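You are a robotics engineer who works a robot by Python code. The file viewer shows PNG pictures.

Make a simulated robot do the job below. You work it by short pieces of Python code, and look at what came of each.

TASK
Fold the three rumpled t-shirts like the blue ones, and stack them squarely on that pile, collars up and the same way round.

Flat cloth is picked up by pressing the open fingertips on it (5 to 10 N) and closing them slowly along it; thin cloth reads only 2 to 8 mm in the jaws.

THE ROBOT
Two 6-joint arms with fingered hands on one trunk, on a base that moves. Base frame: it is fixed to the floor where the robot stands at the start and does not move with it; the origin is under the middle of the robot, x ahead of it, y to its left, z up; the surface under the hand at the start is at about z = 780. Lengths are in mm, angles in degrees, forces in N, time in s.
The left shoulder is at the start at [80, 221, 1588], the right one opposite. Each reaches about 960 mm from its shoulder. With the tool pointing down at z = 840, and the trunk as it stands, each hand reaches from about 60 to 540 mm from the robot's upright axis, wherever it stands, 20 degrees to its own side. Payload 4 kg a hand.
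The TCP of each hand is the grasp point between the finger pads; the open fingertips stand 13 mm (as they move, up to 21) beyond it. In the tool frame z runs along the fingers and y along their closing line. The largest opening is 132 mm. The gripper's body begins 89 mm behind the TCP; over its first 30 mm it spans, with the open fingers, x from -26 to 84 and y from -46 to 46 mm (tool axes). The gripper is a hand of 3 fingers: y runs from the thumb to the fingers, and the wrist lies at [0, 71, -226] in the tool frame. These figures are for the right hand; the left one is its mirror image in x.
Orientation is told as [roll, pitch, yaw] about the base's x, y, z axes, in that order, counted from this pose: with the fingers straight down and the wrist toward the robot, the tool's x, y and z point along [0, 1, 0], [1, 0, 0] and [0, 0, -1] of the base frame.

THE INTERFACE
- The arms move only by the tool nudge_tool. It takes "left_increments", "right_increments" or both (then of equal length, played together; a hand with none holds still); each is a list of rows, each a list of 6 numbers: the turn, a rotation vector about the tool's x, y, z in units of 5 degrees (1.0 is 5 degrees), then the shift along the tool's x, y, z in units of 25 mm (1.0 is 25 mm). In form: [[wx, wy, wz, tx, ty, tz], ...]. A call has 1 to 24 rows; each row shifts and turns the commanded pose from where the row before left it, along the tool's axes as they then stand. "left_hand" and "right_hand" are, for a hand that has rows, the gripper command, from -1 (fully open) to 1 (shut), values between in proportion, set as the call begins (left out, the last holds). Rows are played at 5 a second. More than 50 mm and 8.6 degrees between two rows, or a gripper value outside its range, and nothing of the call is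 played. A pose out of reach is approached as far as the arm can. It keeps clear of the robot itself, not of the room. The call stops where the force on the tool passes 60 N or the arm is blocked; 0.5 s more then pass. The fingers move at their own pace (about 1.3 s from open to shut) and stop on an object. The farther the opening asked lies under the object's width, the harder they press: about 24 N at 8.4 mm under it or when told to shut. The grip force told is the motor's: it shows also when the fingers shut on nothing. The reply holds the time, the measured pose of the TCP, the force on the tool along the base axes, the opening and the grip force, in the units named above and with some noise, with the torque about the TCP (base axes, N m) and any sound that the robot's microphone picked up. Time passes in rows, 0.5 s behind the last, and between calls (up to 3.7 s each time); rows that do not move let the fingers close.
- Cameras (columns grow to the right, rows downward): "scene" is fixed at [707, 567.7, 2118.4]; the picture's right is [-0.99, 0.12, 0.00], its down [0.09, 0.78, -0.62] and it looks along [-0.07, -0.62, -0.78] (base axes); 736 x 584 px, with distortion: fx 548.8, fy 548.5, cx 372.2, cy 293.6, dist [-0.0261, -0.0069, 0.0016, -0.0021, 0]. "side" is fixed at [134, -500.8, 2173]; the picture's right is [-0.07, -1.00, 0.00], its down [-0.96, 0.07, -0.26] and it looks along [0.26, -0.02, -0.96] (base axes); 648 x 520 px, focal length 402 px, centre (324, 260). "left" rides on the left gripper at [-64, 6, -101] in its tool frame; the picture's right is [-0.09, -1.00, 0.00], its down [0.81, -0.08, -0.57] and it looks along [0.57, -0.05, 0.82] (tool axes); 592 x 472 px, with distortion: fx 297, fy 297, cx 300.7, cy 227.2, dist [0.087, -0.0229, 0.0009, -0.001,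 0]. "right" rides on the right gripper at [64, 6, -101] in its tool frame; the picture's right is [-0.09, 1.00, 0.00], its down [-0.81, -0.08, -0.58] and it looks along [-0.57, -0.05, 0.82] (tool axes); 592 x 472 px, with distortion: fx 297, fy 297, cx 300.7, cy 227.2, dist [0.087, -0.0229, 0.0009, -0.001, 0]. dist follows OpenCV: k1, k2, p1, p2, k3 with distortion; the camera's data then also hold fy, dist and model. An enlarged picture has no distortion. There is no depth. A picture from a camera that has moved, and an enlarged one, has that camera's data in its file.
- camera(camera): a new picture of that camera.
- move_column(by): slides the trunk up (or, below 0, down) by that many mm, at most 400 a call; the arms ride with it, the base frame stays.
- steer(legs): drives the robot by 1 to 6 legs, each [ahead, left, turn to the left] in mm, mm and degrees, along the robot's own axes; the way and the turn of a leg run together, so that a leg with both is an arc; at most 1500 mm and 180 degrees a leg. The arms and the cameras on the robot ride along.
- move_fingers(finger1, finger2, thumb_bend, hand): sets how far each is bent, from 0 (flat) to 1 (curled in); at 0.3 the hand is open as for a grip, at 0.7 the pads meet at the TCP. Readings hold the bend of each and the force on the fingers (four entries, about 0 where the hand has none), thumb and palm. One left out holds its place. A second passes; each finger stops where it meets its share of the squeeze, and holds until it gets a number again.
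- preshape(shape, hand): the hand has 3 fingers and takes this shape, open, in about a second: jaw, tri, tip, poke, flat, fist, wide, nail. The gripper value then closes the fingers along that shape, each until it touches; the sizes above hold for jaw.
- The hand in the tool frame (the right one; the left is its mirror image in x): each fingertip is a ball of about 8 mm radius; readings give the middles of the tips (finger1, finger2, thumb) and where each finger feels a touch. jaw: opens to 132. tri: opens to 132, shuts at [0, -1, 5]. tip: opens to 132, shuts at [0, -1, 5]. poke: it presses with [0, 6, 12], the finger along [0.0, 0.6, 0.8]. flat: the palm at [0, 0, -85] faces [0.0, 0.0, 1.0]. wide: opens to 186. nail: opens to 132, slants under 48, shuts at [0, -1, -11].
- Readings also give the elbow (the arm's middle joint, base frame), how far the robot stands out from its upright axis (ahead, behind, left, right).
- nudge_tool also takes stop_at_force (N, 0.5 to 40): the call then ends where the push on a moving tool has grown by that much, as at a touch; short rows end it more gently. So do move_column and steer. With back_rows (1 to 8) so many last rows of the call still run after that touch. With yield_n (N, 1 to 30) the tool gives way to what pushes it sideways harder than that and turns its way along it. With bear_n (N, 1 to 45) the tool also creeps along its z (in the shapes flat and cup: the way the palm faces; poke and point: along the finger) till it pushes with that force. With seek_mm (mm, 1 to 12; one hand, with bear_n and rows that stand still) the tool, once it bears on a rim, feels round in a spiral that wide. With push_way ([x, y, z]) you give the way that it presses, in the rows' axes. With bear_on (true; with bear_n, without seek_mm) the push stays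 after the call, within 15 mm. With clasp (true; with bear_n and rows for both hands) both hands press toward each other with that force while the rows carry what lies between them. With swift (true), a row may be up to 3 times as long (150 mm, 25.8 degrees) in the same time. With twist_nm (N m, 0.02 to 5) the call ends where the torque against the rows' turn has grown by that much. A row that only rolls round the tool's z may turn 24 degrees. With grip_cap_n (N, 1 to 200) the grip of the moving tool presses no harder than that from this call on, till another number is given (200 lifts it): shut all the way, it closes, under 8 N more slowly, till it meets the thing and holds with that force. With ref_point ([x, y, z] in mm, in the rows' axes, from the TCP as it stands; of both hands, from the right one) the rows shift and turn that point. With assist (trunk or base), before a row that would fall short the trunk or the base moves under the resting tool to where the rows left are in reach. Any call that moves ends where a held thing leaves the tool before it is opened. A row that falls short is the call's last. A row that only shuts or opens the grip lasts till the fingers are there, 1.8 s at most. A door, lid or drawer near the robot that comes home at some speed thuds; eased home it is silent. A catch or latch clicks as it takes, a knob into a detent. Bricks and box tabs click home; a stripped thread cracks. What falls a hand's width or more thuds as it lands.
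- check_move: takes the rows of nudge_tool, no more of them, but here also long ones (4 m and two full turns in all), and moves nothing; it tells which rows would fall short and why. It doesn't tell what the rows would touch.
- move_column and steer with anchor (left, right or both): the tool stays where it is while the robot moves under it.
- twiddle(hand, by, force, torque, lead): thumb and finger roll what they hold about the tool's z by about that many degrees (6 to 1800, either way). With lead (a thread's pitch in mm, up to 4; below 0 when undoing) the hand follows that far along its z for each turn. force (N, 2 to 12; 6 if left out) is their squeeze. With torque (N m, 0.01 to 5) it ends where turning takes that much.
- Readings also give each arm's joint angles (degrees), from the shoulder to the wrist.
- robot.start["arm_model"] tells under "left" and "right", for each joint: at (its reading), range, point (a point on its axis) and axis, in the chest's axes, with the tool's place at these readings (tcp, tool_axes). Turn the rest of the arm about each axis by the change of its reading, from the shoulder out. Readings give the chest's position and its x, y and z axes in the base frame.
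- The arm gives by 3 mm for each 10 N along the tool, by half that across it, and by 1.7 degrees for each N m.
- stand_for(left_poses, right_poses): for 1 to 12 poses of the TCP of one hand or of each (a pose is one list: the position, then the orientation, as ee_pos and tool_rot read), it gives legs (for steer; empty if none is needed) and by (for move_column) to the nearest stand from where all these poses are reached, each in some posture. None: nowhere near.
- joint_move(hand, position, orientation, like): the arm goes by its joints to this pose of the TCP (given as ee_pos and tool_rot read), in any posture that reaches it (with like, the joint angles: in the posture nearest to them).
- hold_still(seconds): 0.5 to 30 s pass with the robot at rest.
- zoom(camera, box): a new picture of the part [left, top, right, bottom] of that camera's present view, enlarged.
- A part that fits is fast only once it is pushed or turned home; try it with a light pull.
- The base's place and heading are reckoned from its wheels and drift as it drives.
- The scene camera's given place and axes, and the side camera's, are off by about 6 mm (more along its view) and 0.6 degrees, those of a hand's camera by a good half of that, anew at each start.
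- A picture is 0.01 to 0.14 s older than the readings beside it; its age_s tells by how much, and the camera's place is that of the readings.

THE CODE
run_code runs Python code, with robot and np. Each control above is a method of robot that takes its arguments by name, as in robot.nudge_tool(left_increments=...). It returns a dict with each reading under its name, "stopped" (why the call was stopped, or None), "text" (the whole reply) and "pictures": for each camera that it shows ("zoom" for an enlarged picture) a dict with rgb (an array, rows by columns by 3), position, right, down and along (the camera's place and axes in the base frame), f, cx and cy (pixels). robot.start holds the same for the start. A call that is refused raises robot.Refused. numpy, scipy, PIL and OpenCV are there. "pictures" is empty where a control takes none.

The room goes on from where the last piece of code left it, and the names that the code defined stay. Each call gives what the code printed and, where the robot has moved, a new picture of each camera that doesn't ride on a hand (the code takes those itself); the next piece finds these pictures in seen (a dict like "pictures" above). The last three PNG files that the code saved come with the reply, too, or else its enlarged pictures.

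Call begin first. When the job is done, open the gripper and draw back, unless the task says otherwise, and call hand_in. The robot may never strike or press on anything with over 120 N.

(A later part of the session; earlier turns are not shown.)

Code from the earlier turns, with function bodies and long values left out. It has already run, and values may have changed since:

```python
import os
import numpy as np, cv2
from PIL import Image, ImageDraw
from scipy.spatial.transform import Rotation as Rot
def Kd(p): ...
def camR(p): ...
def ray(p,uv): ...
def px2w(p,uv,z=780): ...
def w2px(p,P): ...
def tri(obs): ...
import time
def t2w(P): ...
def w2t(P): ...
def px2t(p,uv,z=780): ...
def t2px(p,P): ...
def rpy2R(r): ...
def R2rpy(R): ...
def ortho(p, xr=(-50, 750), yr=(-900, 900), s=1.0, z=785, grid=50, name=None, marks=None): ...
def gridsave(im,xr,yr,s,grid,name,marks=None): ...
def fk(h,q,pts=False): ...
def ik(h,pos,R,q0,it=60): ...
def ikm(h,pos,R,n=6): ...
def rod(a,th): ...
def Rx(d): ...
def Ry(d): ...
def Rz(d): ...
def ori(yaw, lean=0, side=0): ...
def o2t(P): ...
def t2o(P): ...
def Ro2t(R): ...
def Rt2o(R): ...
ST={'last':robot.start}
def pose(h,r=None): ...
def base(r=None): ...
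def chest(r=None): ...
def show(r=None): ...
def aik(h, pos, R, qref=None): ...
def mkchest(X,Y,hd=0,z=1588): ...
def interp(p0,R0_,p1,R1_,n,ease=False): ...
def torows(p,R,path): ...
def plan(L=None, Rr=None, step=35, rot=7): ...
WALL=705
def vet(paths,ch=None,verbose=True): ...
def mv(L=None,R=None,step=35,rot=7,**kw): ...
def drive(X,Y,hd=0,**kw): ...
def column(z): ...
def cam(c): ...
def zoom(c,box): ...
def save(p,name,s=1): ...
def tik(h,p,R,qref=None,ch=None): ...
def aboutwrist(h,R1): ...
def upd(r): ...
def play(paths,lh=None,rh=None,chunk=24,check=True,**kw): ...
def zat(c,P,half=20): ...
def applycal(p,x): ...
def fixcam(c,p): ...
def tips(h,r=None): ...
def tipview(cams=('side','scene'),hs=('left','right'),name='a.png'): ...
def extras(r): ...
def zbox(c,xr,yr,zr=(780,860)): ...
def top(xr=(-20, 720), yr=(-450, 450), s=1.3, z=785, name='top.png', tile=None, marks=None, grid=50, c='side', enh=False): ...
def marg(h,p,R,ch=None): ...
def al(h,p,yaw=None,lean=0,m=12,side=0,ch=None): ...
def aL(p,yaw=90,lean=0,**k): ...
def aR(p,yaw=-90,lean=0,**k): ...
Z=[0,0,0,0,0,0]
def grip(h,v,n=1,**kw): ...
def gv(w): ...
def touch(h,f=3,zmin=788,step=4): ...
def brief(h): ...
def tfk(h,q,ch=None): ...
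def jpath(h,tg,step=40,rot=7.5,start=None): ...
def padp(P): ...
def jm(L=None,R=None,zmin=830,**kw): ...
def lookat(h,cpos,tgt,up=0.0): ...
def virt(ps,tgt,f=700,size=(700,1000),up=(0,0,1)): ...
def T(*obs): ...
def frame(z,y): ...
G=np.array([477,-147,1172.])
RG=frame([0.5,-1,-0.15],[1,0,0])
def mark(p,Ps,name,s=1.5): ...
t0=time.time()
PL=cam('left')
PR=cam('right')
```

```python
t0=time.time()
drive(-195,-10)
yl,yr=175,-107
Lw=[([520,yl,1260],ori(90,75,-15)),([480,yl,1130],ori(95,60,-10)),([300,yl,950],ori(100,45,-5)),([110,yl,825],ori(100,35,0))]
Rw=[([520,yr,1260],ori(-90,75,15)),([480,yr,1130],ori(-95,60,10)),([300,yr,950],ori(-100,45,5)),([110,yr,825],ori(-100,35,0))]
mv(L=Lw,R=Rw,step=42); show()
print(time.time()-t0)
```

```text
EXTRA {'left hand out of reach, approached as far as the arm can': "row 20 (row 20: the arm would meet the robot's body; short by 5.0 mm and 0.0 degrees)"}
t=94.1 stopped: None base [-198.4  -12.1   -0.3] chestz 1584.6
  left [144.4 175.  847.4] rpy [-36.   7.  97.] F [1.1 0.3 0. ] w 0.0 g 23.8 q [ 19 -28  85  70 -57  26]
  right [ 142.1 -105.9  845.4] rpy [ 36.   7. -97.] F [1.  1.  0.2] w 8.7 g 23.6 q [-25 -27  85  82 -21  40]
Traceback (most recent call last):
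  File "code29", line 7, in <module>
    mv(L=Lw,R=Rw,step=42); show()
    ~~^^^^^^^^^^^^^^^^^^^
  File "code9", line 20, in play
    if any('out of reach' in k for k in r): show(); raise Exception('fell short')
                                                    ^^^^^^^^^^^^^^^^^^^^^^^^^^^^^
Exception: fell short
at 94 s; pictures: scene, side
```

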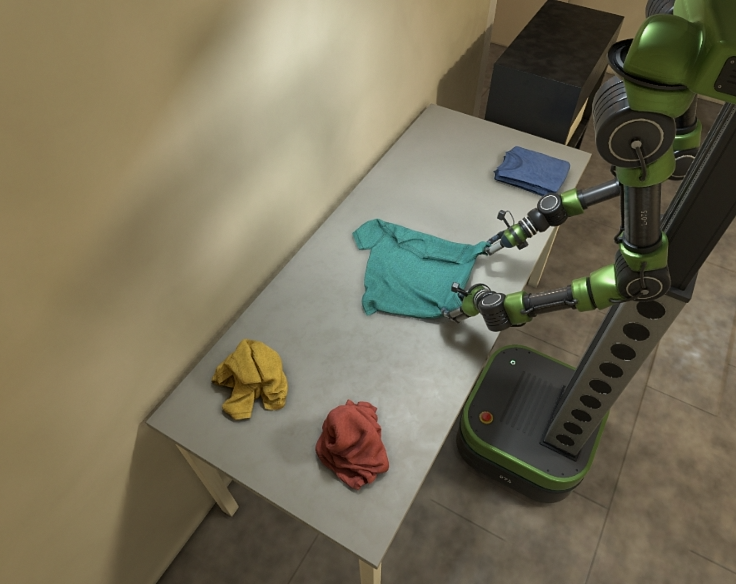

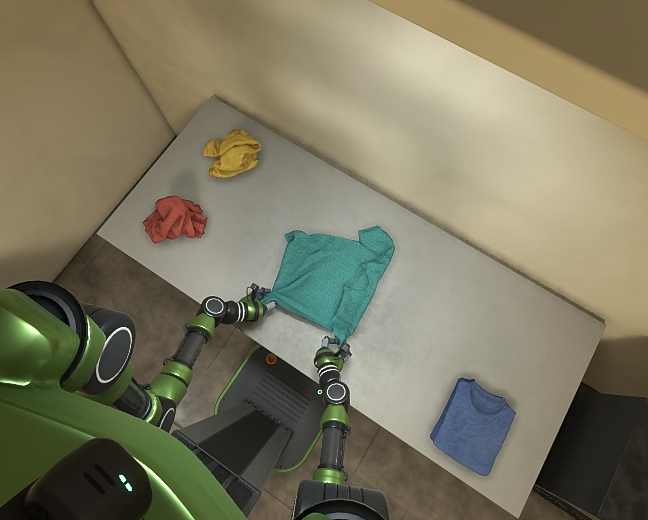

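```python
t0=time.time()
mv(L=([135,175,808],ori(97,22,0)),R=([130,-107,808],ori(-97,22,0)))
grip(['left','right'],gv(60))
mv(L=[([125,200,860],ori(97,25)),([130,330,930],ori(115,35))],R=[([115,-120,860],ori(-97,25)),([130,-330,930],ori(-115,35))],step=45); show()
print(time.time()-t0)
top((40,680),(-300,300),1.6,name='a.png'); print(time.time()-t0)
```

```text
EXTRA {'left hand out of reach, approached as far as the arm can': "row 2 (row 2: the arm would meet the robot's body; short by 19.0 mm and 1.0 degrees)"}
t=98.1 stopped: None base [-198.5  -12.    -0.3] chestz 1585.5
  left [129.5 192.8 843.1] rpy [-24.   3.  96.] F [ 0.5  0.2 -0.4] w 60.1 g 0.0 q [ 20 -26  90  54 -64  43]
  right [ 115.2 -120.1  861.4] rpy [ 25.   3. -96.] F [-0.  -1.  -0.2] w 60.7 g 0.1 q [-19 -30  95  54 -36  69]
Traceback (most recent call last):
  File "code30", line 5, in <module>
    mv(L=[([125,200,860],ori(97,25)),([130,330,930],ori(115,35))],R=[([115,-120,860],ori(-97,25)),([130,-330,930],ori(-115,35))],step=45); show()
    ~~^^^^^^^^^^^^^^^^^^^^^^^^^^^^^^^^^^^^^^^^^^^^^^^^^^^^^^^^^^^^^^^^^^^^^^^^^^^^^^^^^^^^^^^^^^^^^^^^^^^^^^^^^^^^^^^^^^^^^^^^^^^^^^^^^^^
  File "code9", line 20, in play
    if any('out of reach' in k for k in r): show(); raise Exception('fell short')
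                                                    ^^^^^^^^^^^^^^^^^^^^^^^^^^^^^
Exception: fell short
at 98 s; pictures: scene, side
```

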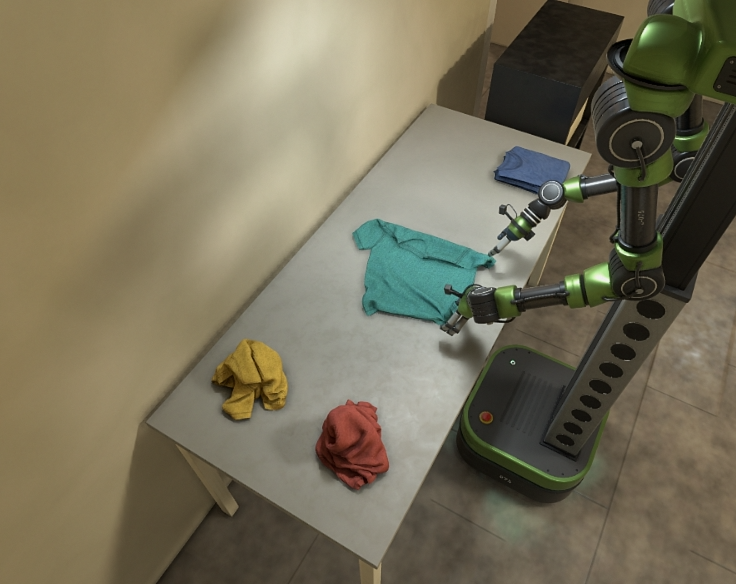

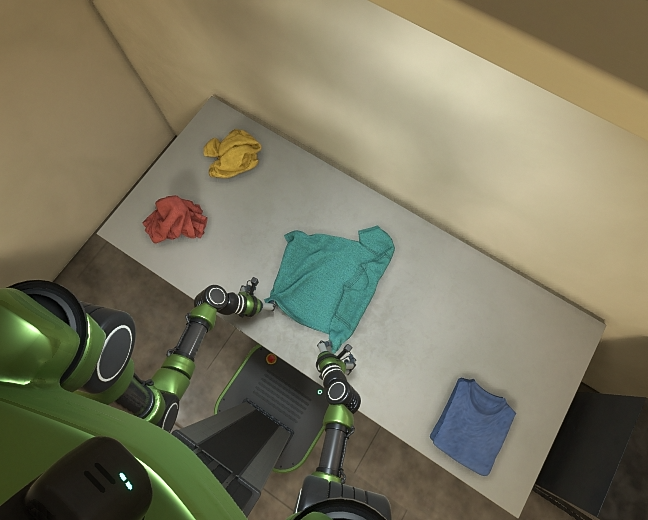

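```python
cp,cR=chest(); print(cR.T@(o2t(ST['last']['left_elbow'])-cp), cR.T@(o2t(ST['last']['right_elbow'])-cp))
P=plan([([160,230,900],ori(100,20)),([170,380,930],ori(125,20))],[([140,-150,900],ori(-100,20)),([170,-380,930],ori(-125,20))],45)
t0=time.time()
c=robot.check_move(**{h+'_increments':torows(*pose(h),P[h]) for h in P}); print({k:v for k,v in c.items() if k!='pictures'},time.time()-t0)
```

```text
[ -44.45574  177.01558 -353.31245] [ -67.82908 -271.74824 -348.13   ]
{'stopped': None, 'text': "left hand would fall short: row 1, 2, 3, 4, 5, 6, 7, 8 (row 1: the arm would meet the robot's body; short by 37.0 mm and 3.0 degrees; another posture of the arm reaches the last pose; with assist the robot looks for a place from which the rows are in reach)\nright hand would fall short: row 5, 6, 7, 8 (row 5: the arm would meet the robot's body; short by 39.0 mm and 4.0 degrees; another posture of the arm reaches the last pose; with assist the robot looks for a place from which the rows are in reach)\nleft fingertips at the last pose, as now bent (base frame): [[545.0, -143.0, 920.0], [522.0, -143.0, 914.0], [528.0, -218.0, 933.0]]\nright fingertips at the last pose, as now bent (base frame): [[44.0, -812.0, 919.0], [37.0, -790.0, 912.0], [112.0, -775.0, 932.0]]", 'left hand would fall short': "row 1, 2, 3, 4, 5, 6, 7, 8 (row 1: the arm would meet the robot's body; short by 37.0 mm and 3.0 degrees; another posture of the arm reaches the last pose; with assist the robot looks for a place from which the rows are in reach)", 'right hand would fall short': "row 5, 6, 7, 8 (row 5: the arm would meet the robot's body; short by 39.0 mm and 4.0 degrees; another posture of the arm reaches the last pose; with assist the robot looks for a place from which the rows are in reach)", 'left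 fingertips at the last pose, as now bent (base frame)': [[545.0, -143.0, 920.0], [522.0, -143.0, 914.0], [528.0, -218.0, 933.0]], 'right fingertips at the last pose, as now bent (base frame)': [[44.0, -812.0, 919.0], [37.0, -790.0, 912.0], [112.0, -775.0, 932.0]]} 0.4740941524505615
at 98 s; pictures: scene, side
```

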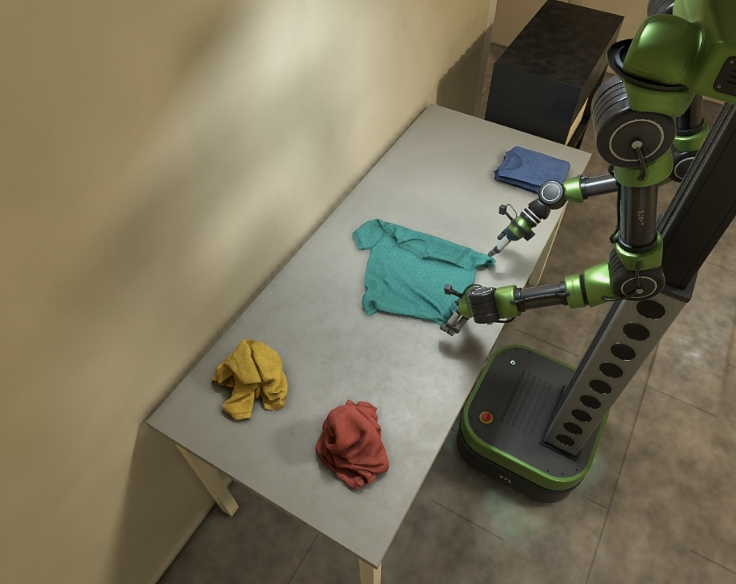

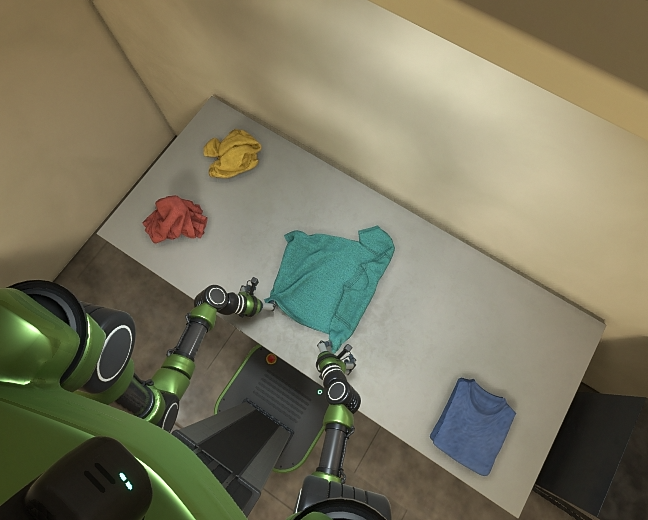

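```python
def elbow(h,q): return fk(h,q,True)[2][3]
def elbow_ok(h,q):
    e=elbow(h,q); y=e[1] if h=='left' else -e[1]
    return not ((e[0]<-15 and y<184) or (e[0]<30 and y<140))
def marg(h,p,R,ch=None):
    s=tik(h,p,R,None,ch)
    s=[o for o in s if o[0][5]<0] or s
    if not s: return -99
    return s[0][1] if elbow_ok(h,s[0][0]) else -50
def vet(paths,ch=None,q0=None):
    ok=True
    for h,pa in paths.items():
        q=np.array(ST['last'][h+'_joint angles']) if q0 is None else q0[h]
        for i,(p,R) in enumerate(pa):
            s=tik(h,p,R,q,ch)
            if not s: print('VET',h,'row',i,'out of reach',p.round()); ok=False; break
            q1,mg=s[0]
            if mg<-0.5: print('VET',h,'row',i,'limit',p.round(),q1.round()); ok=False; break
            if q is not None and np.abs(q1-q).max()>50: print('VET',h,'row',i,'jump',q.round(),q1.round()); ok=False; break
            if i>0 and not elbow_ok(h,q1): print('VET',h,'row',i,'elbow',p.round(),elbow(h,q1).round()); ok=False; break
            q=q1; sx=1 if h=='right' else -1; bad=False
            for loc,rad in(([0,71,-226],60),([sx*70,6,-105],22),([0,0,-120],45),([0,0,0],10)):
                w=p+R@np.array(loc)
                if w[0]+rad>WALL: print('VET',h,'row',i,'wall',w.round()); bad=True
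                if loc[2]<0 and w[0]>-rad and w[2]-rad<780: print('VET',h,'row',i,'table',w.round()); bad=True
            if bad: ok=False; break
    return ok
def rcheck(paths):
    a={}
    for h,pa in paths.items():
        n=len(pa); idx=np.unique(np.round(np.linspace(0,n-1,min(n,24))).astype(int))
        a[h+'_increments']=torows(*pose(h),[pa[i] for i in idx])
    c=robot.check_move(**a)
    bad=[l for l in c['text'].split('\n') if 'fall short' in l]
    for l in bad: print('CHECK',l[:260])
    return not bad
def play(paths,lh=None,rh=None,chunk=24,check=True,**kw):
    if check and not (vet(paths) and rcheck(paths)): raise Exception('vet failed')
    n=len(next(iter(paths.values()))); i=0
    while i<n:
        a={}
        for h,pa in paths.items(): a[h+'_increments']=torows(*pose(h),pa[i:i+chunk])
        if lh is not None and 'left' in paths: a['left_hand']=lh
        if rh is not None and 'right' in paths: a['right_hand']=rh
        r=upd(robot.nudge_tool(**a,**kw)); i+=chunk
        if any('out of reach' in k for k in r): show(); raise Exception('fell short')
        if r['stopped']:
            if 'stop_at_force' in kw: break
            show(); raise Exception('stopped '+str(r['stopped']))
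    return r
t0=time.time()
top((60,660),(-240,260),1.8,name='a.png',enh=True); print(time.time()-t0)
save(zbox('scene',(100,620),(-200,200),(780,800)),'b.png',1.4)
```

```text
14.547565698623657
at 98 s; pictures: a.png, b.png
```

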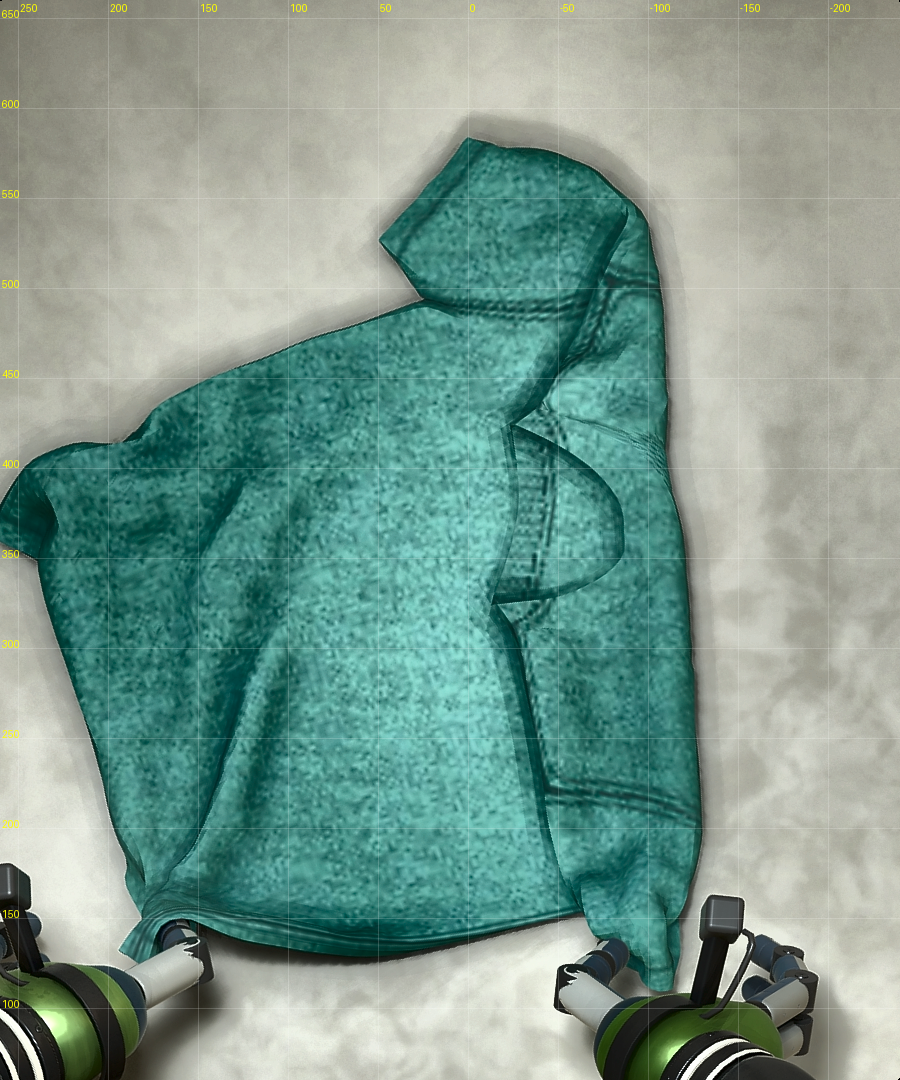

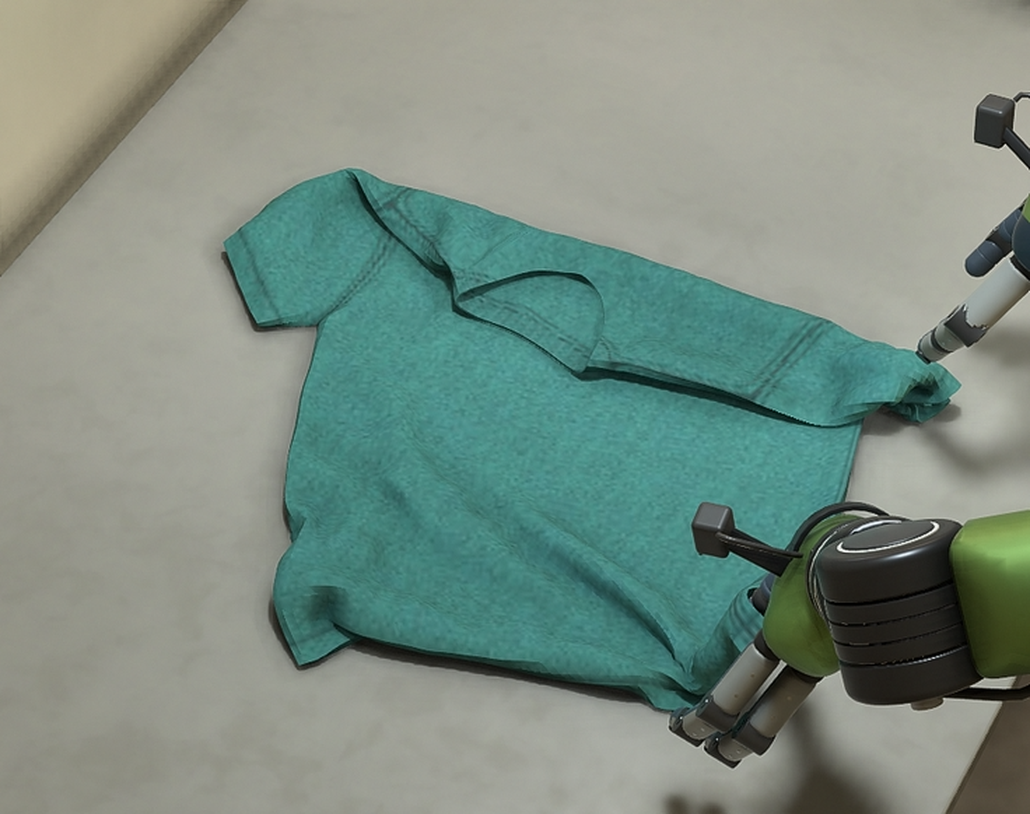

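```python
t0=time.time()
drive(-300,-12)
mv(L=([120,190,930],ori(96,22)),R=([120,-200,930],ori(-96,22)),step=45); show(); print(time.time()-t0)
top((80,480),(60,340),2.4,name='a.png',enh=True); print(time.time()-t0)
```

```text
t=105.4 stopped: None base [-301.7  -13.4   -0.5] chestz 1586.0
  left [121.1 192.4 931.4] rpy [-22.   2.  96.] F [-0.2  1.1  0.3] w 60.1 g 0.0 q [ 12 -18 101  47 -73  66]
  right [ 122.6 -201.6  930.1] rpy [ 22.   2. -95.] F [0.5 0.5 0. ] w 60.7 g 0.2 q [  8 -18 101  46 -70  68]
30.25460195541382
37.74439740180969
at 105 s; pictures: scene, side, a.png
```

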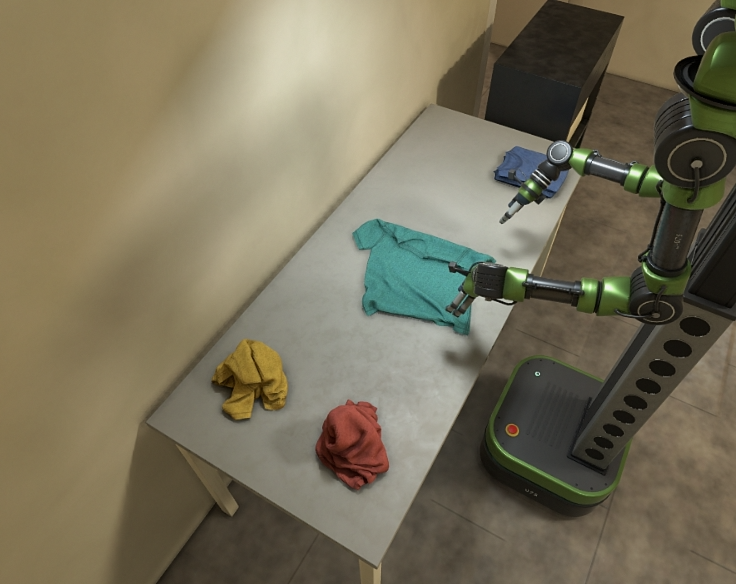

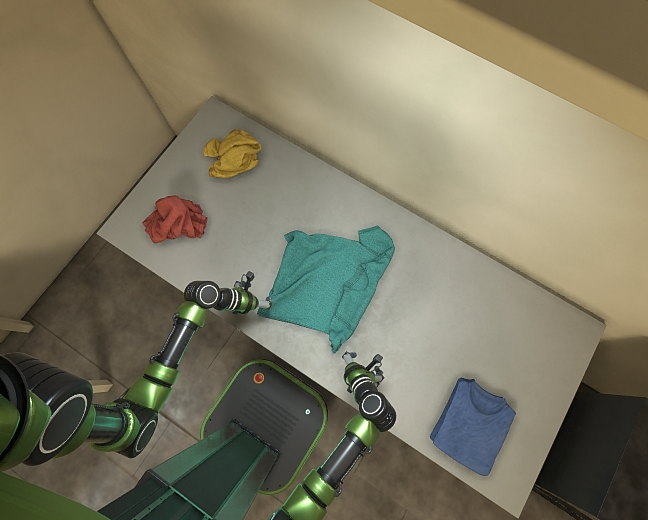

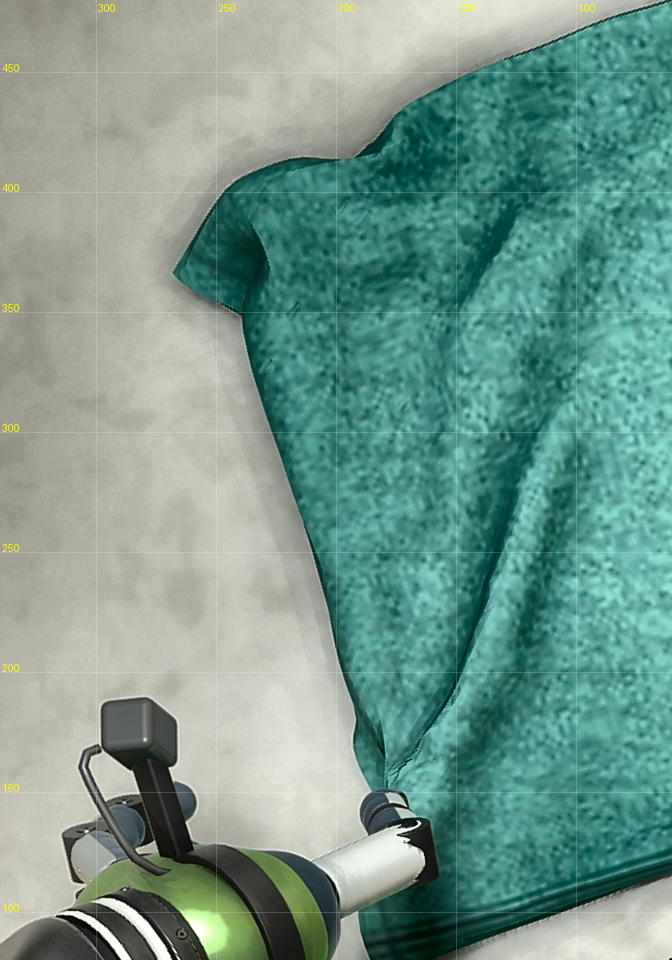

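```python
for cz in(1588,1400):
  ch=mkchest(-200,0,0,cz)
  for X,z in((100,1300),(250,1300),(150,1150),(300,1000),(450,850),(520,800)):
    print(cz,X,z,' | '.join('%d: '%y+' '.join('%3d'%max(-9,marg('right',[X,-150,z],ori(y,l),ch)) for l in(0,20,40,60,80)) for y in(-90,-135,90,135)))
def stand(Ls,Rs,Xs=(-330,-280,-230,-180),Ys=None,hds=(0,),czs=(1588,1520,1450,1380,1310),n=4):
    out=[]; b=base(); allp=np.array([p for p,_ in Ls+Rs]); y0=allp[:,1].mean()
    for hd in hds:
        for X in Xs:
            for Y in (Ys if Ys is not None else np.round(y0/10)*10+np.arange(-400,401,80)):
                for cz in czs:
                    ch=(np.array([X,Y,cz])+Rz(hd)@np.array([8,0,0.]),Rz(hd)); m=99
                    for h,l in(('left',Ls),('right',Rs)):
                        for p,R in l:
                            m=min(m,marg(h,p,R,ch))
                            if m<0: break
                        if m<0: break
                    if m>0: out.append((round(m,1),X,int(Y),hd,cz))
    out.sort(reverse=True); return out[:n]
```

```text
1588 100 1300 -90:  -9  -9  -9  -9  -9 | -135:  -9  -9  -9  -9  -9 | 90:  -9  -9  -9  -9  -9 | 135:  -9  -9  -9  -5  -4
1588 250 1300 -90:  -9  -6  -4  -5   1 | -135:  -3  -2  -7  -2   8 | 90:  -9  -9  -1   0   7 | 135:  -9   1  -2   1  12
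1588 150 1150 -90:  -1   2   1   9  14 | -135:   4   0   5  -3  -9 | 90:  -9  -6   3   6   3 | 135:   7   4   9  18   9
1588 300 1000 -90:  18  34  41  44  45 | -135:  36  40  43  30   9 | 90:   7  19  32  41  40 | 135:  34  43  46  47  36
1588 450 850 -90:  -9  21  35  -9  -9 | -135:  -9  38  31  -9  -9 | 90:  -9  -9  21  -9  -9 | 135:  -9  30  20  -9  -9
1588 520 800 -90:  -9  -9  -9  -9  -9 | -135:  -9  -9  -9  -9  -9 | 90:  -9  -9  -9  -9  -9 | 135:  -9  -9  -9  -9  -9
1400 100 1300 -90:  -9  -9  -9  -9  -9 | -135:  -9  -9  -9  -9  -9 | 90:  -9  -8  -9  -9  -9 | 135:  -9  -9  -9  -9  -9
1400 250 1300 -90:  -9  -9  -9  -9  -9 | -135:  -9  -9  -9  -9  -9 | 90:  -9  -9  -9  -9  -9 | 135:  -9  -9  -9  -9  -9
1400 150 1150 -90:  -9  -9  -9  -9  -9 | -135:  -9  -9  -9  -9  -9 | 90:  -9  -9  -9  -9  -3 | 135:  -9  -9  -9  -9   1
1400 300 1000 -90:  -3  10  13  14  23 | -135:  16  14  12  18  27 | 90:  -9  -1  13  19  28 | 135:   9  17  16  22  34
1400 450 850 -90:  22  33  50  59  64 | -135:  37  49  56  49  15 | 90:  15  24  37  49  53 | 135:  38  52  59  62  35
1400 520 800 -90:  -9  45  59  59  40 | -135:  40  60  63  31  -9 | 90:  -9  38  47  52  30 | 135:  33  56  59  47  -9
at 105 s; pictures: none, as the robot has not moved
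```

```python
t0=time.time()
GA=np.array([88,168,795.]); GB=np.array([380,248,795.])
for yr in(-15,-35):
    print(yr,stand([(GA,ori(185))],[(GB,ori(yr))],Xs=(-300,-240,-180),Ys=range(-300,200,60),hds=(30,45,60),czs=(1588,1520,1450)))
print(time.time()-t0)
```

```text
-15 [(np.float64(24.8), -180, 120, 60, 1588), (np.float64(23.5), -180, 180, 45, 1588), (np.float64(22.5), -180, 120, 30, 1520), (np.float64(21.7), -240, 120, 45, 1520)]
-35 [(np.float64(30.9), -180, 60, 60, 1588), (np.float64(28.7), -180, 120, 30, 1520), (np.float64(27.0), -180, 60, 45, 1520), (np.float64(25.7), -240, 120, 45, 1520)]
1.1775081157684326
at 105 s; pictures: none, as the robot has not moved
```

```python
def hview(hs=('left','right'),z=785,half=90,s=3.3,name='a.png',ctr=None):
    ims=[]
    for h in hs:
        p=cam(h); ST['cam'+h]=p; c=pose(h)[0] if ctr is None else ctr[h]
        x0,y0=int(round(c[0])),int(round(c[1])); xr=(x0-half,x0+half); yr=(y0-half,y0+half)
        ortho(p,xr,yr,s,z,grid=25,name='_t.png',marks=list(tips(h))+[pose(h)[0]]); ims.append(np.array(Image.open('_t.png')))
    os.remove('_t.png'); save(np.hstack(ims),name)
t0=time.time()
drive(-240,120,45); column(1520)
jm(L=(GA+[0,0,60],ori(185)),R=(GB+[0,0,60],ori(-25)),lh=gv(50),rh=gv(66)); show(); print(time.time()-t0)
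hview()
tipview(cams=('scene',),name='b.png')
```

```text
Traceback (most recent call last):
  File "code36", line 11, in <module>
    jm(L=(GA+[0,0,60],ori(185)),R=(GB+[0,0,60],ori(-25)),lh=gv(50),rh=gv(66)); show(); print(time.time()-t0)
    ~~^^^^^^^^^^^^^^^^^^^^^^^^^^^^^^^^^^^^^^^^^^^^^^^^^^^^^^^^^^^^^^^^^^^^^^^
  File "code21", line 27, in jm
    if lo<min(zmin,v[-1][0][2]-3,pose(h)[0][2]-3): raise Exception('dips %s %f'%(h,lo))
                                                   ^^^^^^^^^^^^^^^^^^^^^^^^^^^^^^^^^^^^
Exception: dips right 827.695590
at 111 s; pictures: scene, side
```

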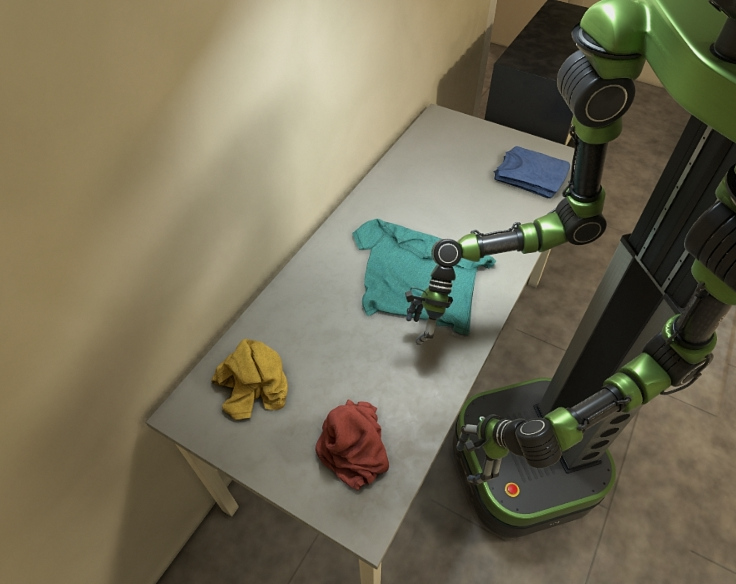

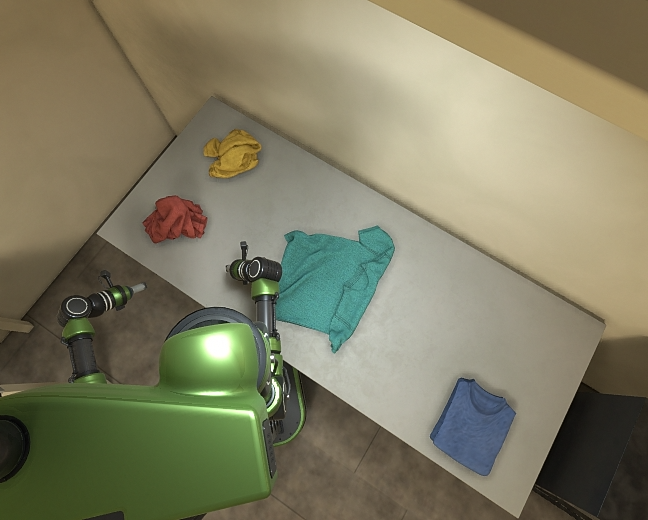

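```python
def jm(L=None,R=None,**kw):
    P={}
    for h,t in(('left',L),('right',R)):
        if t is None: continue
        v=jpath(h,t,step=36); z0=pose(h)[0][2]; z1=v[-1][0][2]; n=len(v)
        P[h]=[(np.array([p[0],p[1],max(p[2],z0+(z1-z0)*(i+1)/n)]),R_) for i,(p,R_) in enumerate(v)]
    return play(padp(P),**kw)
t0=time.time()
jm(L=(GA+[0,0,60],ori(185)),R=(GB+[0,0,60],ori(-25)),lh=gv(50),rh=gv(66)); show(); print(time.time()-t0)
hview()
tipview(cams=('scene',),name='b.png')
```

```text
CHECK left hand would fall short: row 11 (row 11: joint 4 at its end (1 is at the shoulder); short by 22.0 mm and 4.0 degrees; the last pose is in reach with the trunk moved by 50.0 mm; with assist the robot looks for a place from which the rows are in reach)
Traceback (most recent call last):
  File "code37", line 10, in <module>
    jm(L=(GA+[0,0,60],ori(185)),R=(GB+[0,0,60],ori(-25)),lh=gv(50),rh=gv(66)); show(); print(time.time()-t0)
    ~~^^^^^^^^^^^^^^^^^^^^^^^^^^^^^^^^^^^^^^^^^^^^^^^^^^^^^^^^^^^^^^^^^^^^^^^
  File "code37", line 8, in jm
    return play(padp(P),**kw)
  File "code32", line 39, in play
    if check and not (vet(paths) and rcheck(paths)): raise Exception('vet failed')
                                                     ^^^^^^^^^^^^^^^^^^^^^^^^^^^^^
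Exception: vet failed
at 111 s; pictures: scene, side
```

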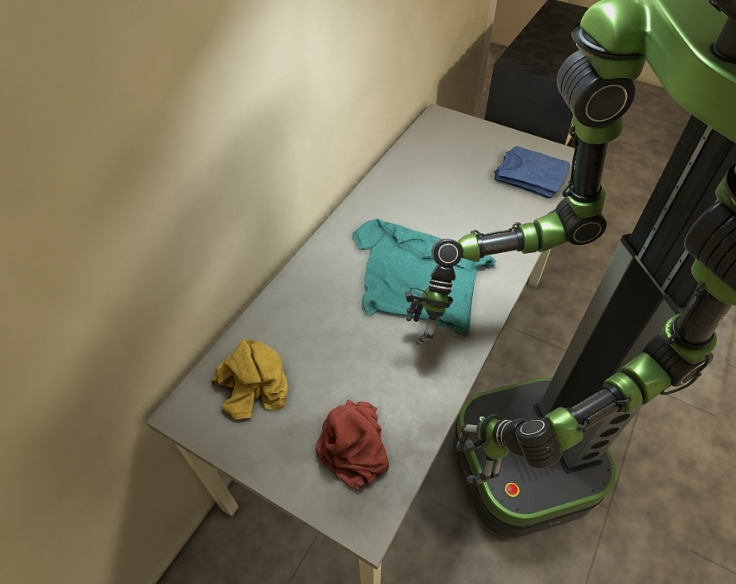

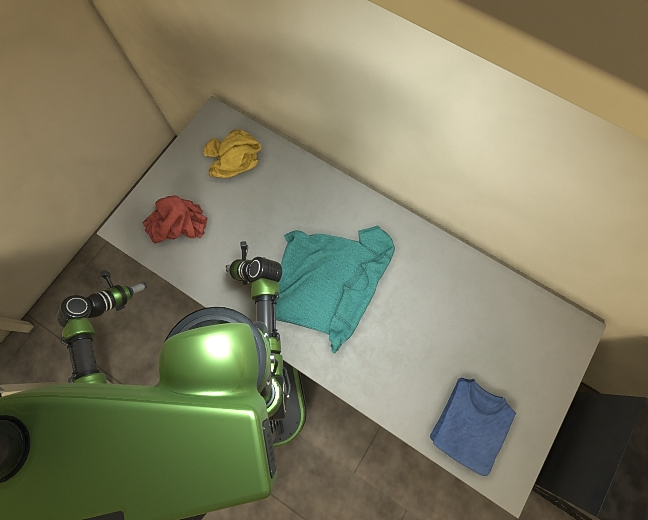

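```python
for y in(140,150,160,170,185):
    print(y,[[(q.round().astype(int)[[0,1,3,4,5,6]].tolist(),round(m)) for q,m in tik('left',GA+[0,0,dz],ori(y))] for dz in(0,60)])
```

```text
140 [[([-62, 6, 69, 23, -39, 144], 28), ([-62, 6, 69, -157, 39, -36], 7)], [([-62, 3, 83, 19, -49, 150], 22), ([-62, 3, 83, -161, 49, -30], 3)]]
150 [[([-64, 5, 70, 12, -36, 162], 10), ([-64, 5, 70, -168, 36, -18], -4)], [([-64, 2, 83, 10, -47, 165], 7), ([-64, 2, 83, -170, 47, -15], -6)]]
160 [[([-66, 5, 70, -1, -35, -178], -6), ([-66, 5, 70, 179, 35, 2], -15)], [([-66, 2, 84, -1, -46, -179], -7), ([-66, 2, 84, 179, 46, 1], -15)]]
170 [[([-68, 5, 70, -14, -36, -159], 13), ([-68, 5, 70, 166, 36, 21], -2)], [([-68, 2, 83, -11, -47, -162], 10), ([-68, 2, 83, 169, 47, 18], -5)]]
185 [[([-70, 6, 68, -29, -42, -134], 37), ([-70, 6, 68, 151, 42, 46], 13)], [([-70, 3, 82, -24, -52, -140], 32), ([-70, 3, 82, 156, 52, 40], 8)]]
at 111 s; pictures: none, as the robot has not moved
```

```python
def jpath(h,tg,step=40,rot=7.5,start=None):
    p0,R0_=start or pose(h); q0=tik(h,p0,R0_,ST['last'][h+'_joint angles'])
    q0=q0[0][0] if q0 else np.array(ST['last'][h+'_joint angles'])
    s=[o for o in tik(h,*tg,q0) if o[1]>0 and o[0][5]<0]
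    if not s: raise Exception('no ik')
    q1=s[0][0]; N=60
    d=[tfk(h,q0+(q1-q0)*i/N) for i in range(N+1)]
    c=np.r_[0,np.cumsum([max(np.linalg.norm(d[i+1][0]-d[i][0])/step,np.degrees(Rot.from_matrix(d[i][1].T@d[i+1][1]).magnitude())/rot) for i in range(N)])]
    n=max(1,int(np.ceil(c[-1]))); ss=np.interp(np.arange(1,n+1)/n*c[-1],c,np.arange(N+1)/N)
    pa=[tfk(h,q0+(q1-q0)*x) for x in ss]; pa[-1]=(np.array(tg[0],float),tg[1])
    return pa
t0=time.time()
jm(L=(GA+[0,0,60],ori(145)),R=(GB+[0,0,60],ori(-25)),lh=gv(50),rh=gv(66)); show(); print(time.time()-t0)
hview()
tipview(cams=('scene',),name='b.png')
```

```text
t=115.3 stopped: None base [-235.5  122.7   45. ] chestz 1520.2
  left [ 88.7 167.5 854.5] rpy [  0.   0. 145.] F [ 1.  -0.6 -0.6] w 49.5 g 0.1 q [-64   2  83  14 -47 158]
  right [380.7 244.7 852.4] rpy [  0.  -0. -25.] F [-0.5 -0.7 -1.1] w 66.1 g 0.0 q [  23   23   55   29 -105   48]
5.129369497299194
at 115 s; pictures: scene, side, a.png, b.png
```

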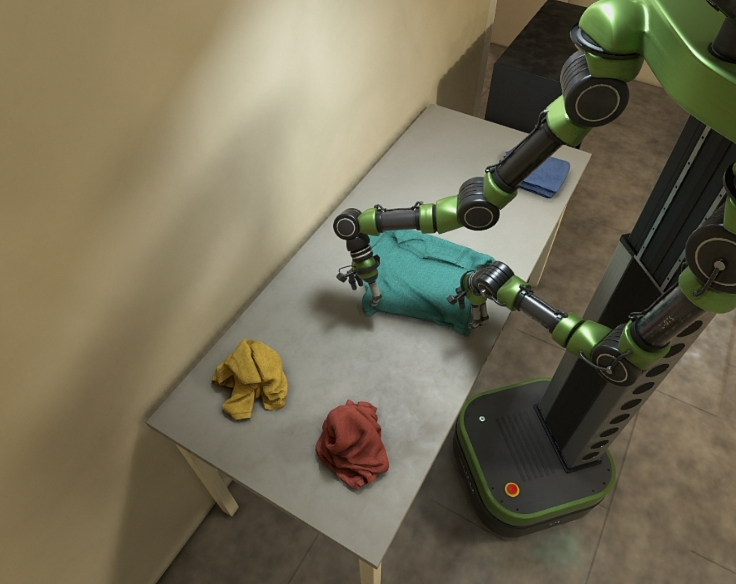

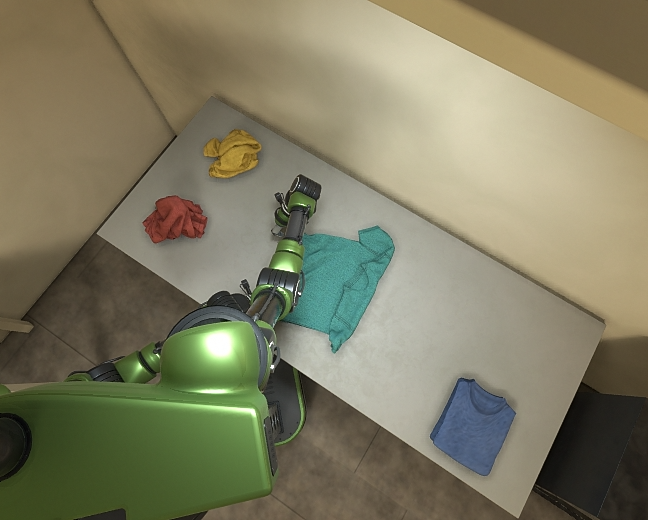

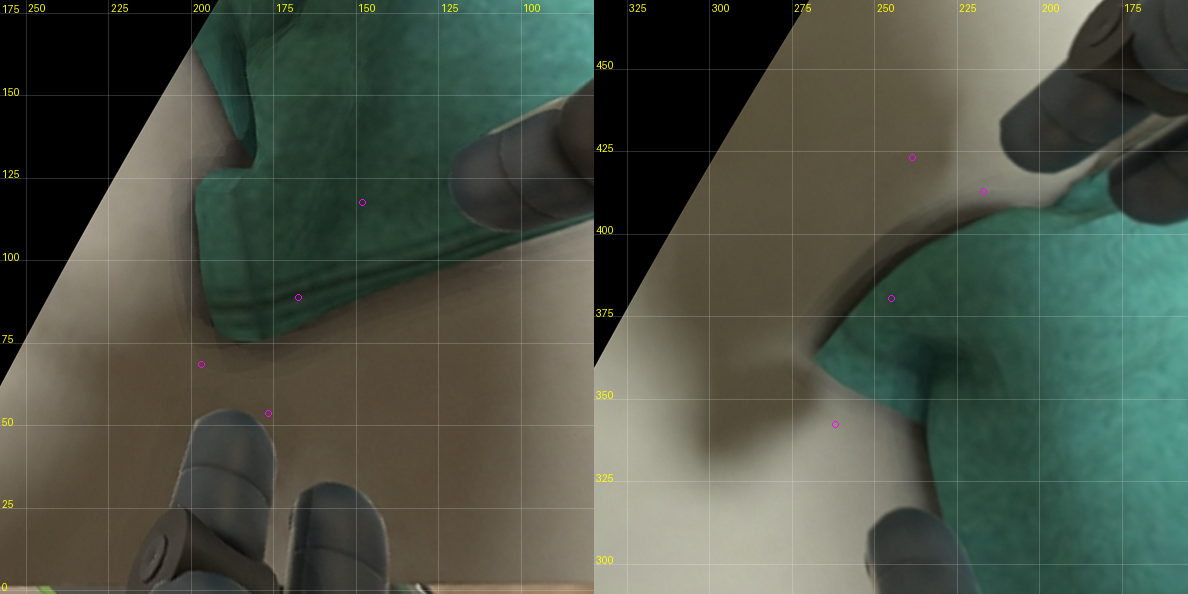

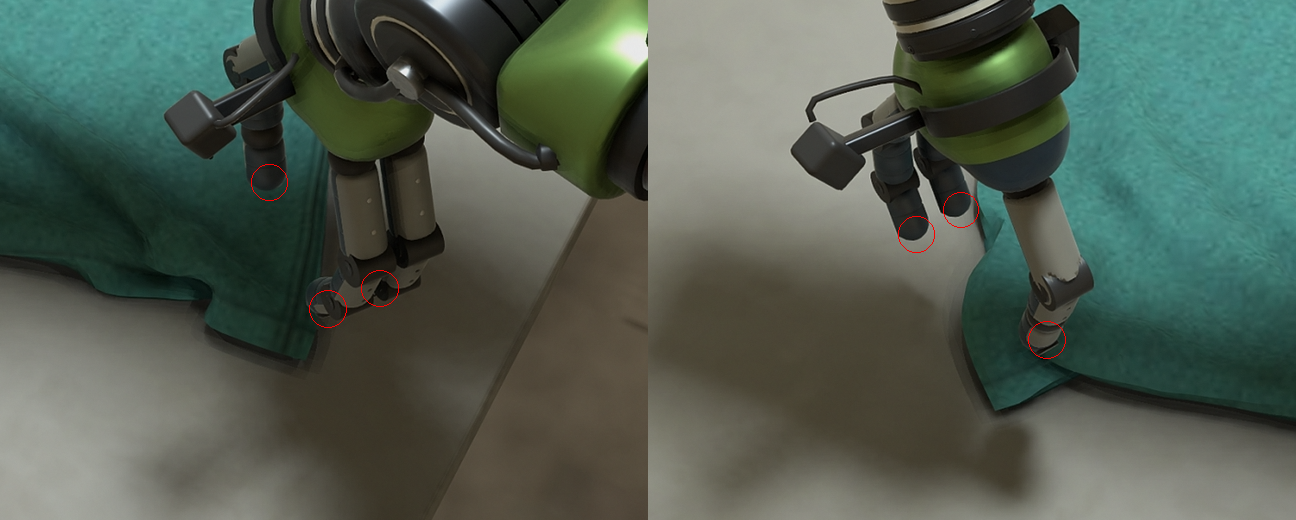

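```python
def still(hs,n,v=None,**kw):
    a={}
    for h in hs:
        a[h+'_increments']=[Z]*n
        if v is not None: a[h+'_hand']=float(v)
    return upd(robot.nudge_tool(**a,**kw))
def pinch(hs=('left','right'),f=6,mid=None):
    still(hs,5,bear_n=f)
    for h in hs: brief(h)
    if mid: still(hs,3,gv(mid),bear_n=f)
    still(hs,7,1,bear_n=f)
    for h in hs: brief(h)
def rel(dL=None,dR=None,**kw):
    return mv(L=None if dL is None else (pose('left')[0]+np.array(dL,float),None),R=None if dR is None else (pose('right')[0]+np.array(dR,float),None),**kw)
t0=time.time()
mv(L=([92,170,801],None),R=([375,244,803],None),step=20)
pinch()
rel([0,0,70],[0,0,70],step=25); show(); print(time.time()-t0)
save(np.hstack([cam('left')['rgb'],cam('right')['rgb']]),'a.png')
```

```text
left t 117.9 [ 93.1 168.8 795. ] F [0.2 1.2 6.6] w 49.1 g 0.0 [0.2, 0.1, 0.0, 0.0, 0.0, 0.1]
    right t 117.9 [374.2 244.7 794.6] F [-0.5  0.1  0.2] w 66.1 g 0.1 [0.9, 0.0, 0.0, 0.1, 0.0, 0.0]
    left t 120.9 [ 92.6 168.2 794. ] F [ 1.5 -1.2  3.3] w 3.5 g 24.4 [0.0, 0.0, 0.0, 0.0, 0.0, 0.0]
    right t 120.9 [373.3 245.8 796.2] F [-0.5  0.1  6.3] w 0.3 g 23.8 [0.1, 2.9, 0.0, 0.0, 4.6, 0.0]
t=122.5 stopped: None base [-235.5  122.7   45. ] chestz 1521.5
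  left [ 91.5 168.6 862.7] rpy [  0.   0. 145.] F [-0.2  0.2  0. ] w 3.5 g 23.9 q [-64   2  85  14 -49 158]
  right [373.4 245.  862.7] rpy [  0.  -0. -25.] F [-0.5  0.1 -0.5] w 0.3 g 23.7 q [  22   21   60   30 -108   50]
69.61410403251648
at 123 s; pictures: scene, side, a.png
```

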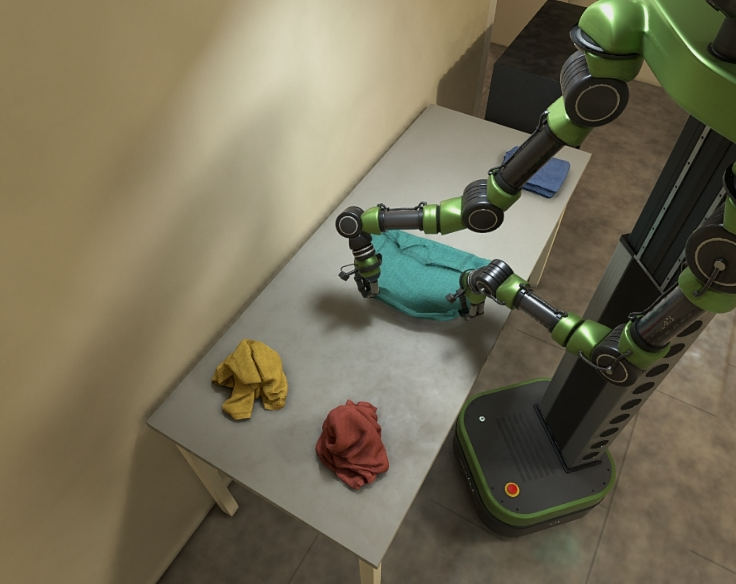

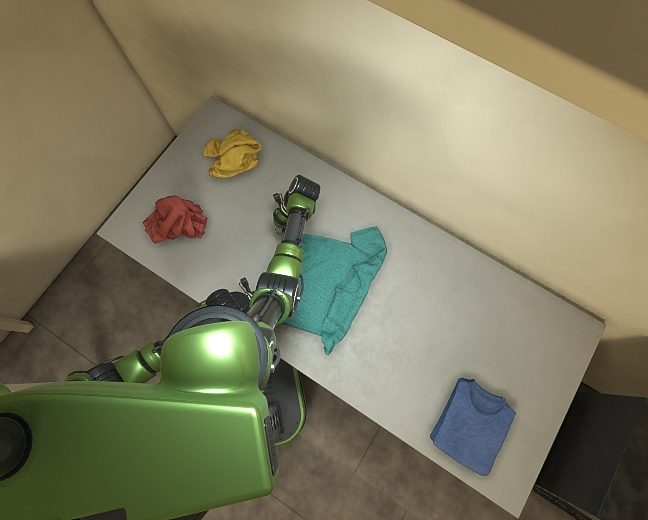

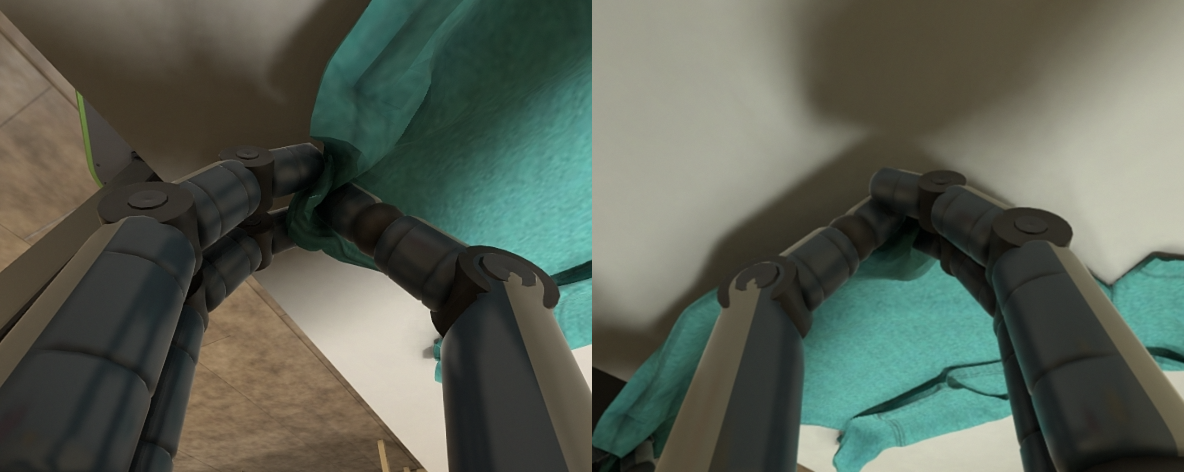

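```python
t0=time.time()
column(1588)
mv(L=([130,200,1030],ori(130,10)),R=([380,120,1030],ori(-45,20)),step=40); show()
drive(base()[0],base()[1],0); show()
b=base()
mv(L=[([200,b[1]+20,1100],ori(80,45)),([260,b[1]+145,1200],ori(70,55))],R=[([270,b[1]-250,1100],ori(-105,45)),([260,b[1]-145,1200],ori(-115,55))],step=40); show()
print(time.time()-t0)
```

```text
t=126.8 stopped: None base [-235.5  122.7   45. ] chestz 1585.9
  left [ 126.   200.3 1030.9] rpy [ -8.   7. 130.] F [-1.2 -0.4 -1.2] w 3.6 g 23.7 q [-57   1 101  25 -62 135]
  right [ 380.1  119.1 1030. ] rpy [ 14. -14. -47.] F [-0.1  0.1 -0.4] w 0.3 g 24.4 q [  38    0  105   30 -109   56]
t=129.6 stopped: None base [-2.373e+02  1.202e+02  2.000e-01] chestz 1585.7
  left [  76.   -77.8 1030.3] rpy [-8.  7. 85.] F [0.2 0.5 1.6] w 3.5 g 23.8 q [-57   1 101  25 -62 135]
  right [ 198.1 -316.2 1030.4] rpy [ 14. -14. -92.] F [ 0.5  0.3 -0.1] w 0.3 g 24.8 q [  38    0  105   30 -109   56]
t=133.9 stopped: None base [-237.3  120.2    0.3] chestz 1586.0
  left [ 261.8  264.8 1198.7] rpy [-53. -16.  78.] F [-0.3 -0.1 -0.7] w 3.1 g 24.1 q [ -3 -16 135  36 -81  61]
  right [ 261.6  -24.1 1200.2] rpy [  52.   20. -105.] F [-0.  -0.1 -0.4] w 0.3 g 24.3 q [ -2 -24 133  50 -47  83]
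130.7618887424469
at 134 s; pictures: scene, side
```

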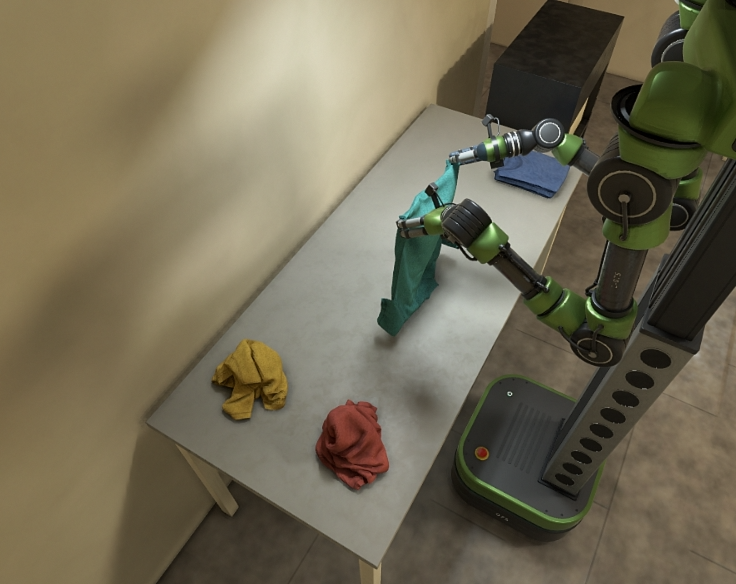

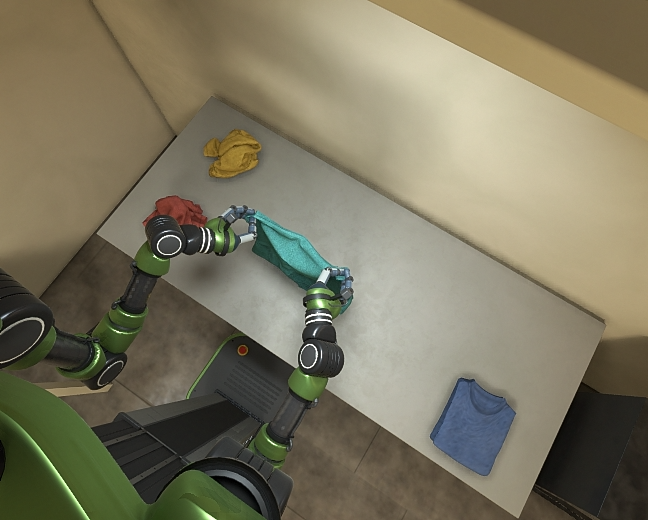

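```python
t0=time.time()
drive(-590,0,0)
b=base()
mv(L=([-90,b[1]+152,1150],ori(70,45)),R=([-90,b[1]-152,1150],ori(-115,45)),step=30); show()
print(time.time()-t0)
save(zbox('scene',(-150,-30),(-260,260),(650,1180)),'a.png',1.3)
save(zbox('side',(-150,-30),(-200,200),(700,1180)),'b.png',1.3)
print(time.time()-t0)
```

```text
t=141.1 stopped: None base [-5.965e+02  3.400e+00  2.000e-01] chestz 1585.8
  left [ -89.   156.1 1149.9] rpy [-43. -14.  75.] F [-0.  -0.5 -1.3] w 3.1 g 23.9 q [  0 -12 128  37 -87  63]
  right [ -87.8 -146.4 1148. ] rpy [  42.   17. -108.] F [ 0.4  0.3 -0.1] w 0.3 g 24.0 q [ -1 -20 127  46 -53  90]
39.20419239997864
48.53849482536316
at 142 s; pictures: scene, side, a.png, b.png
```

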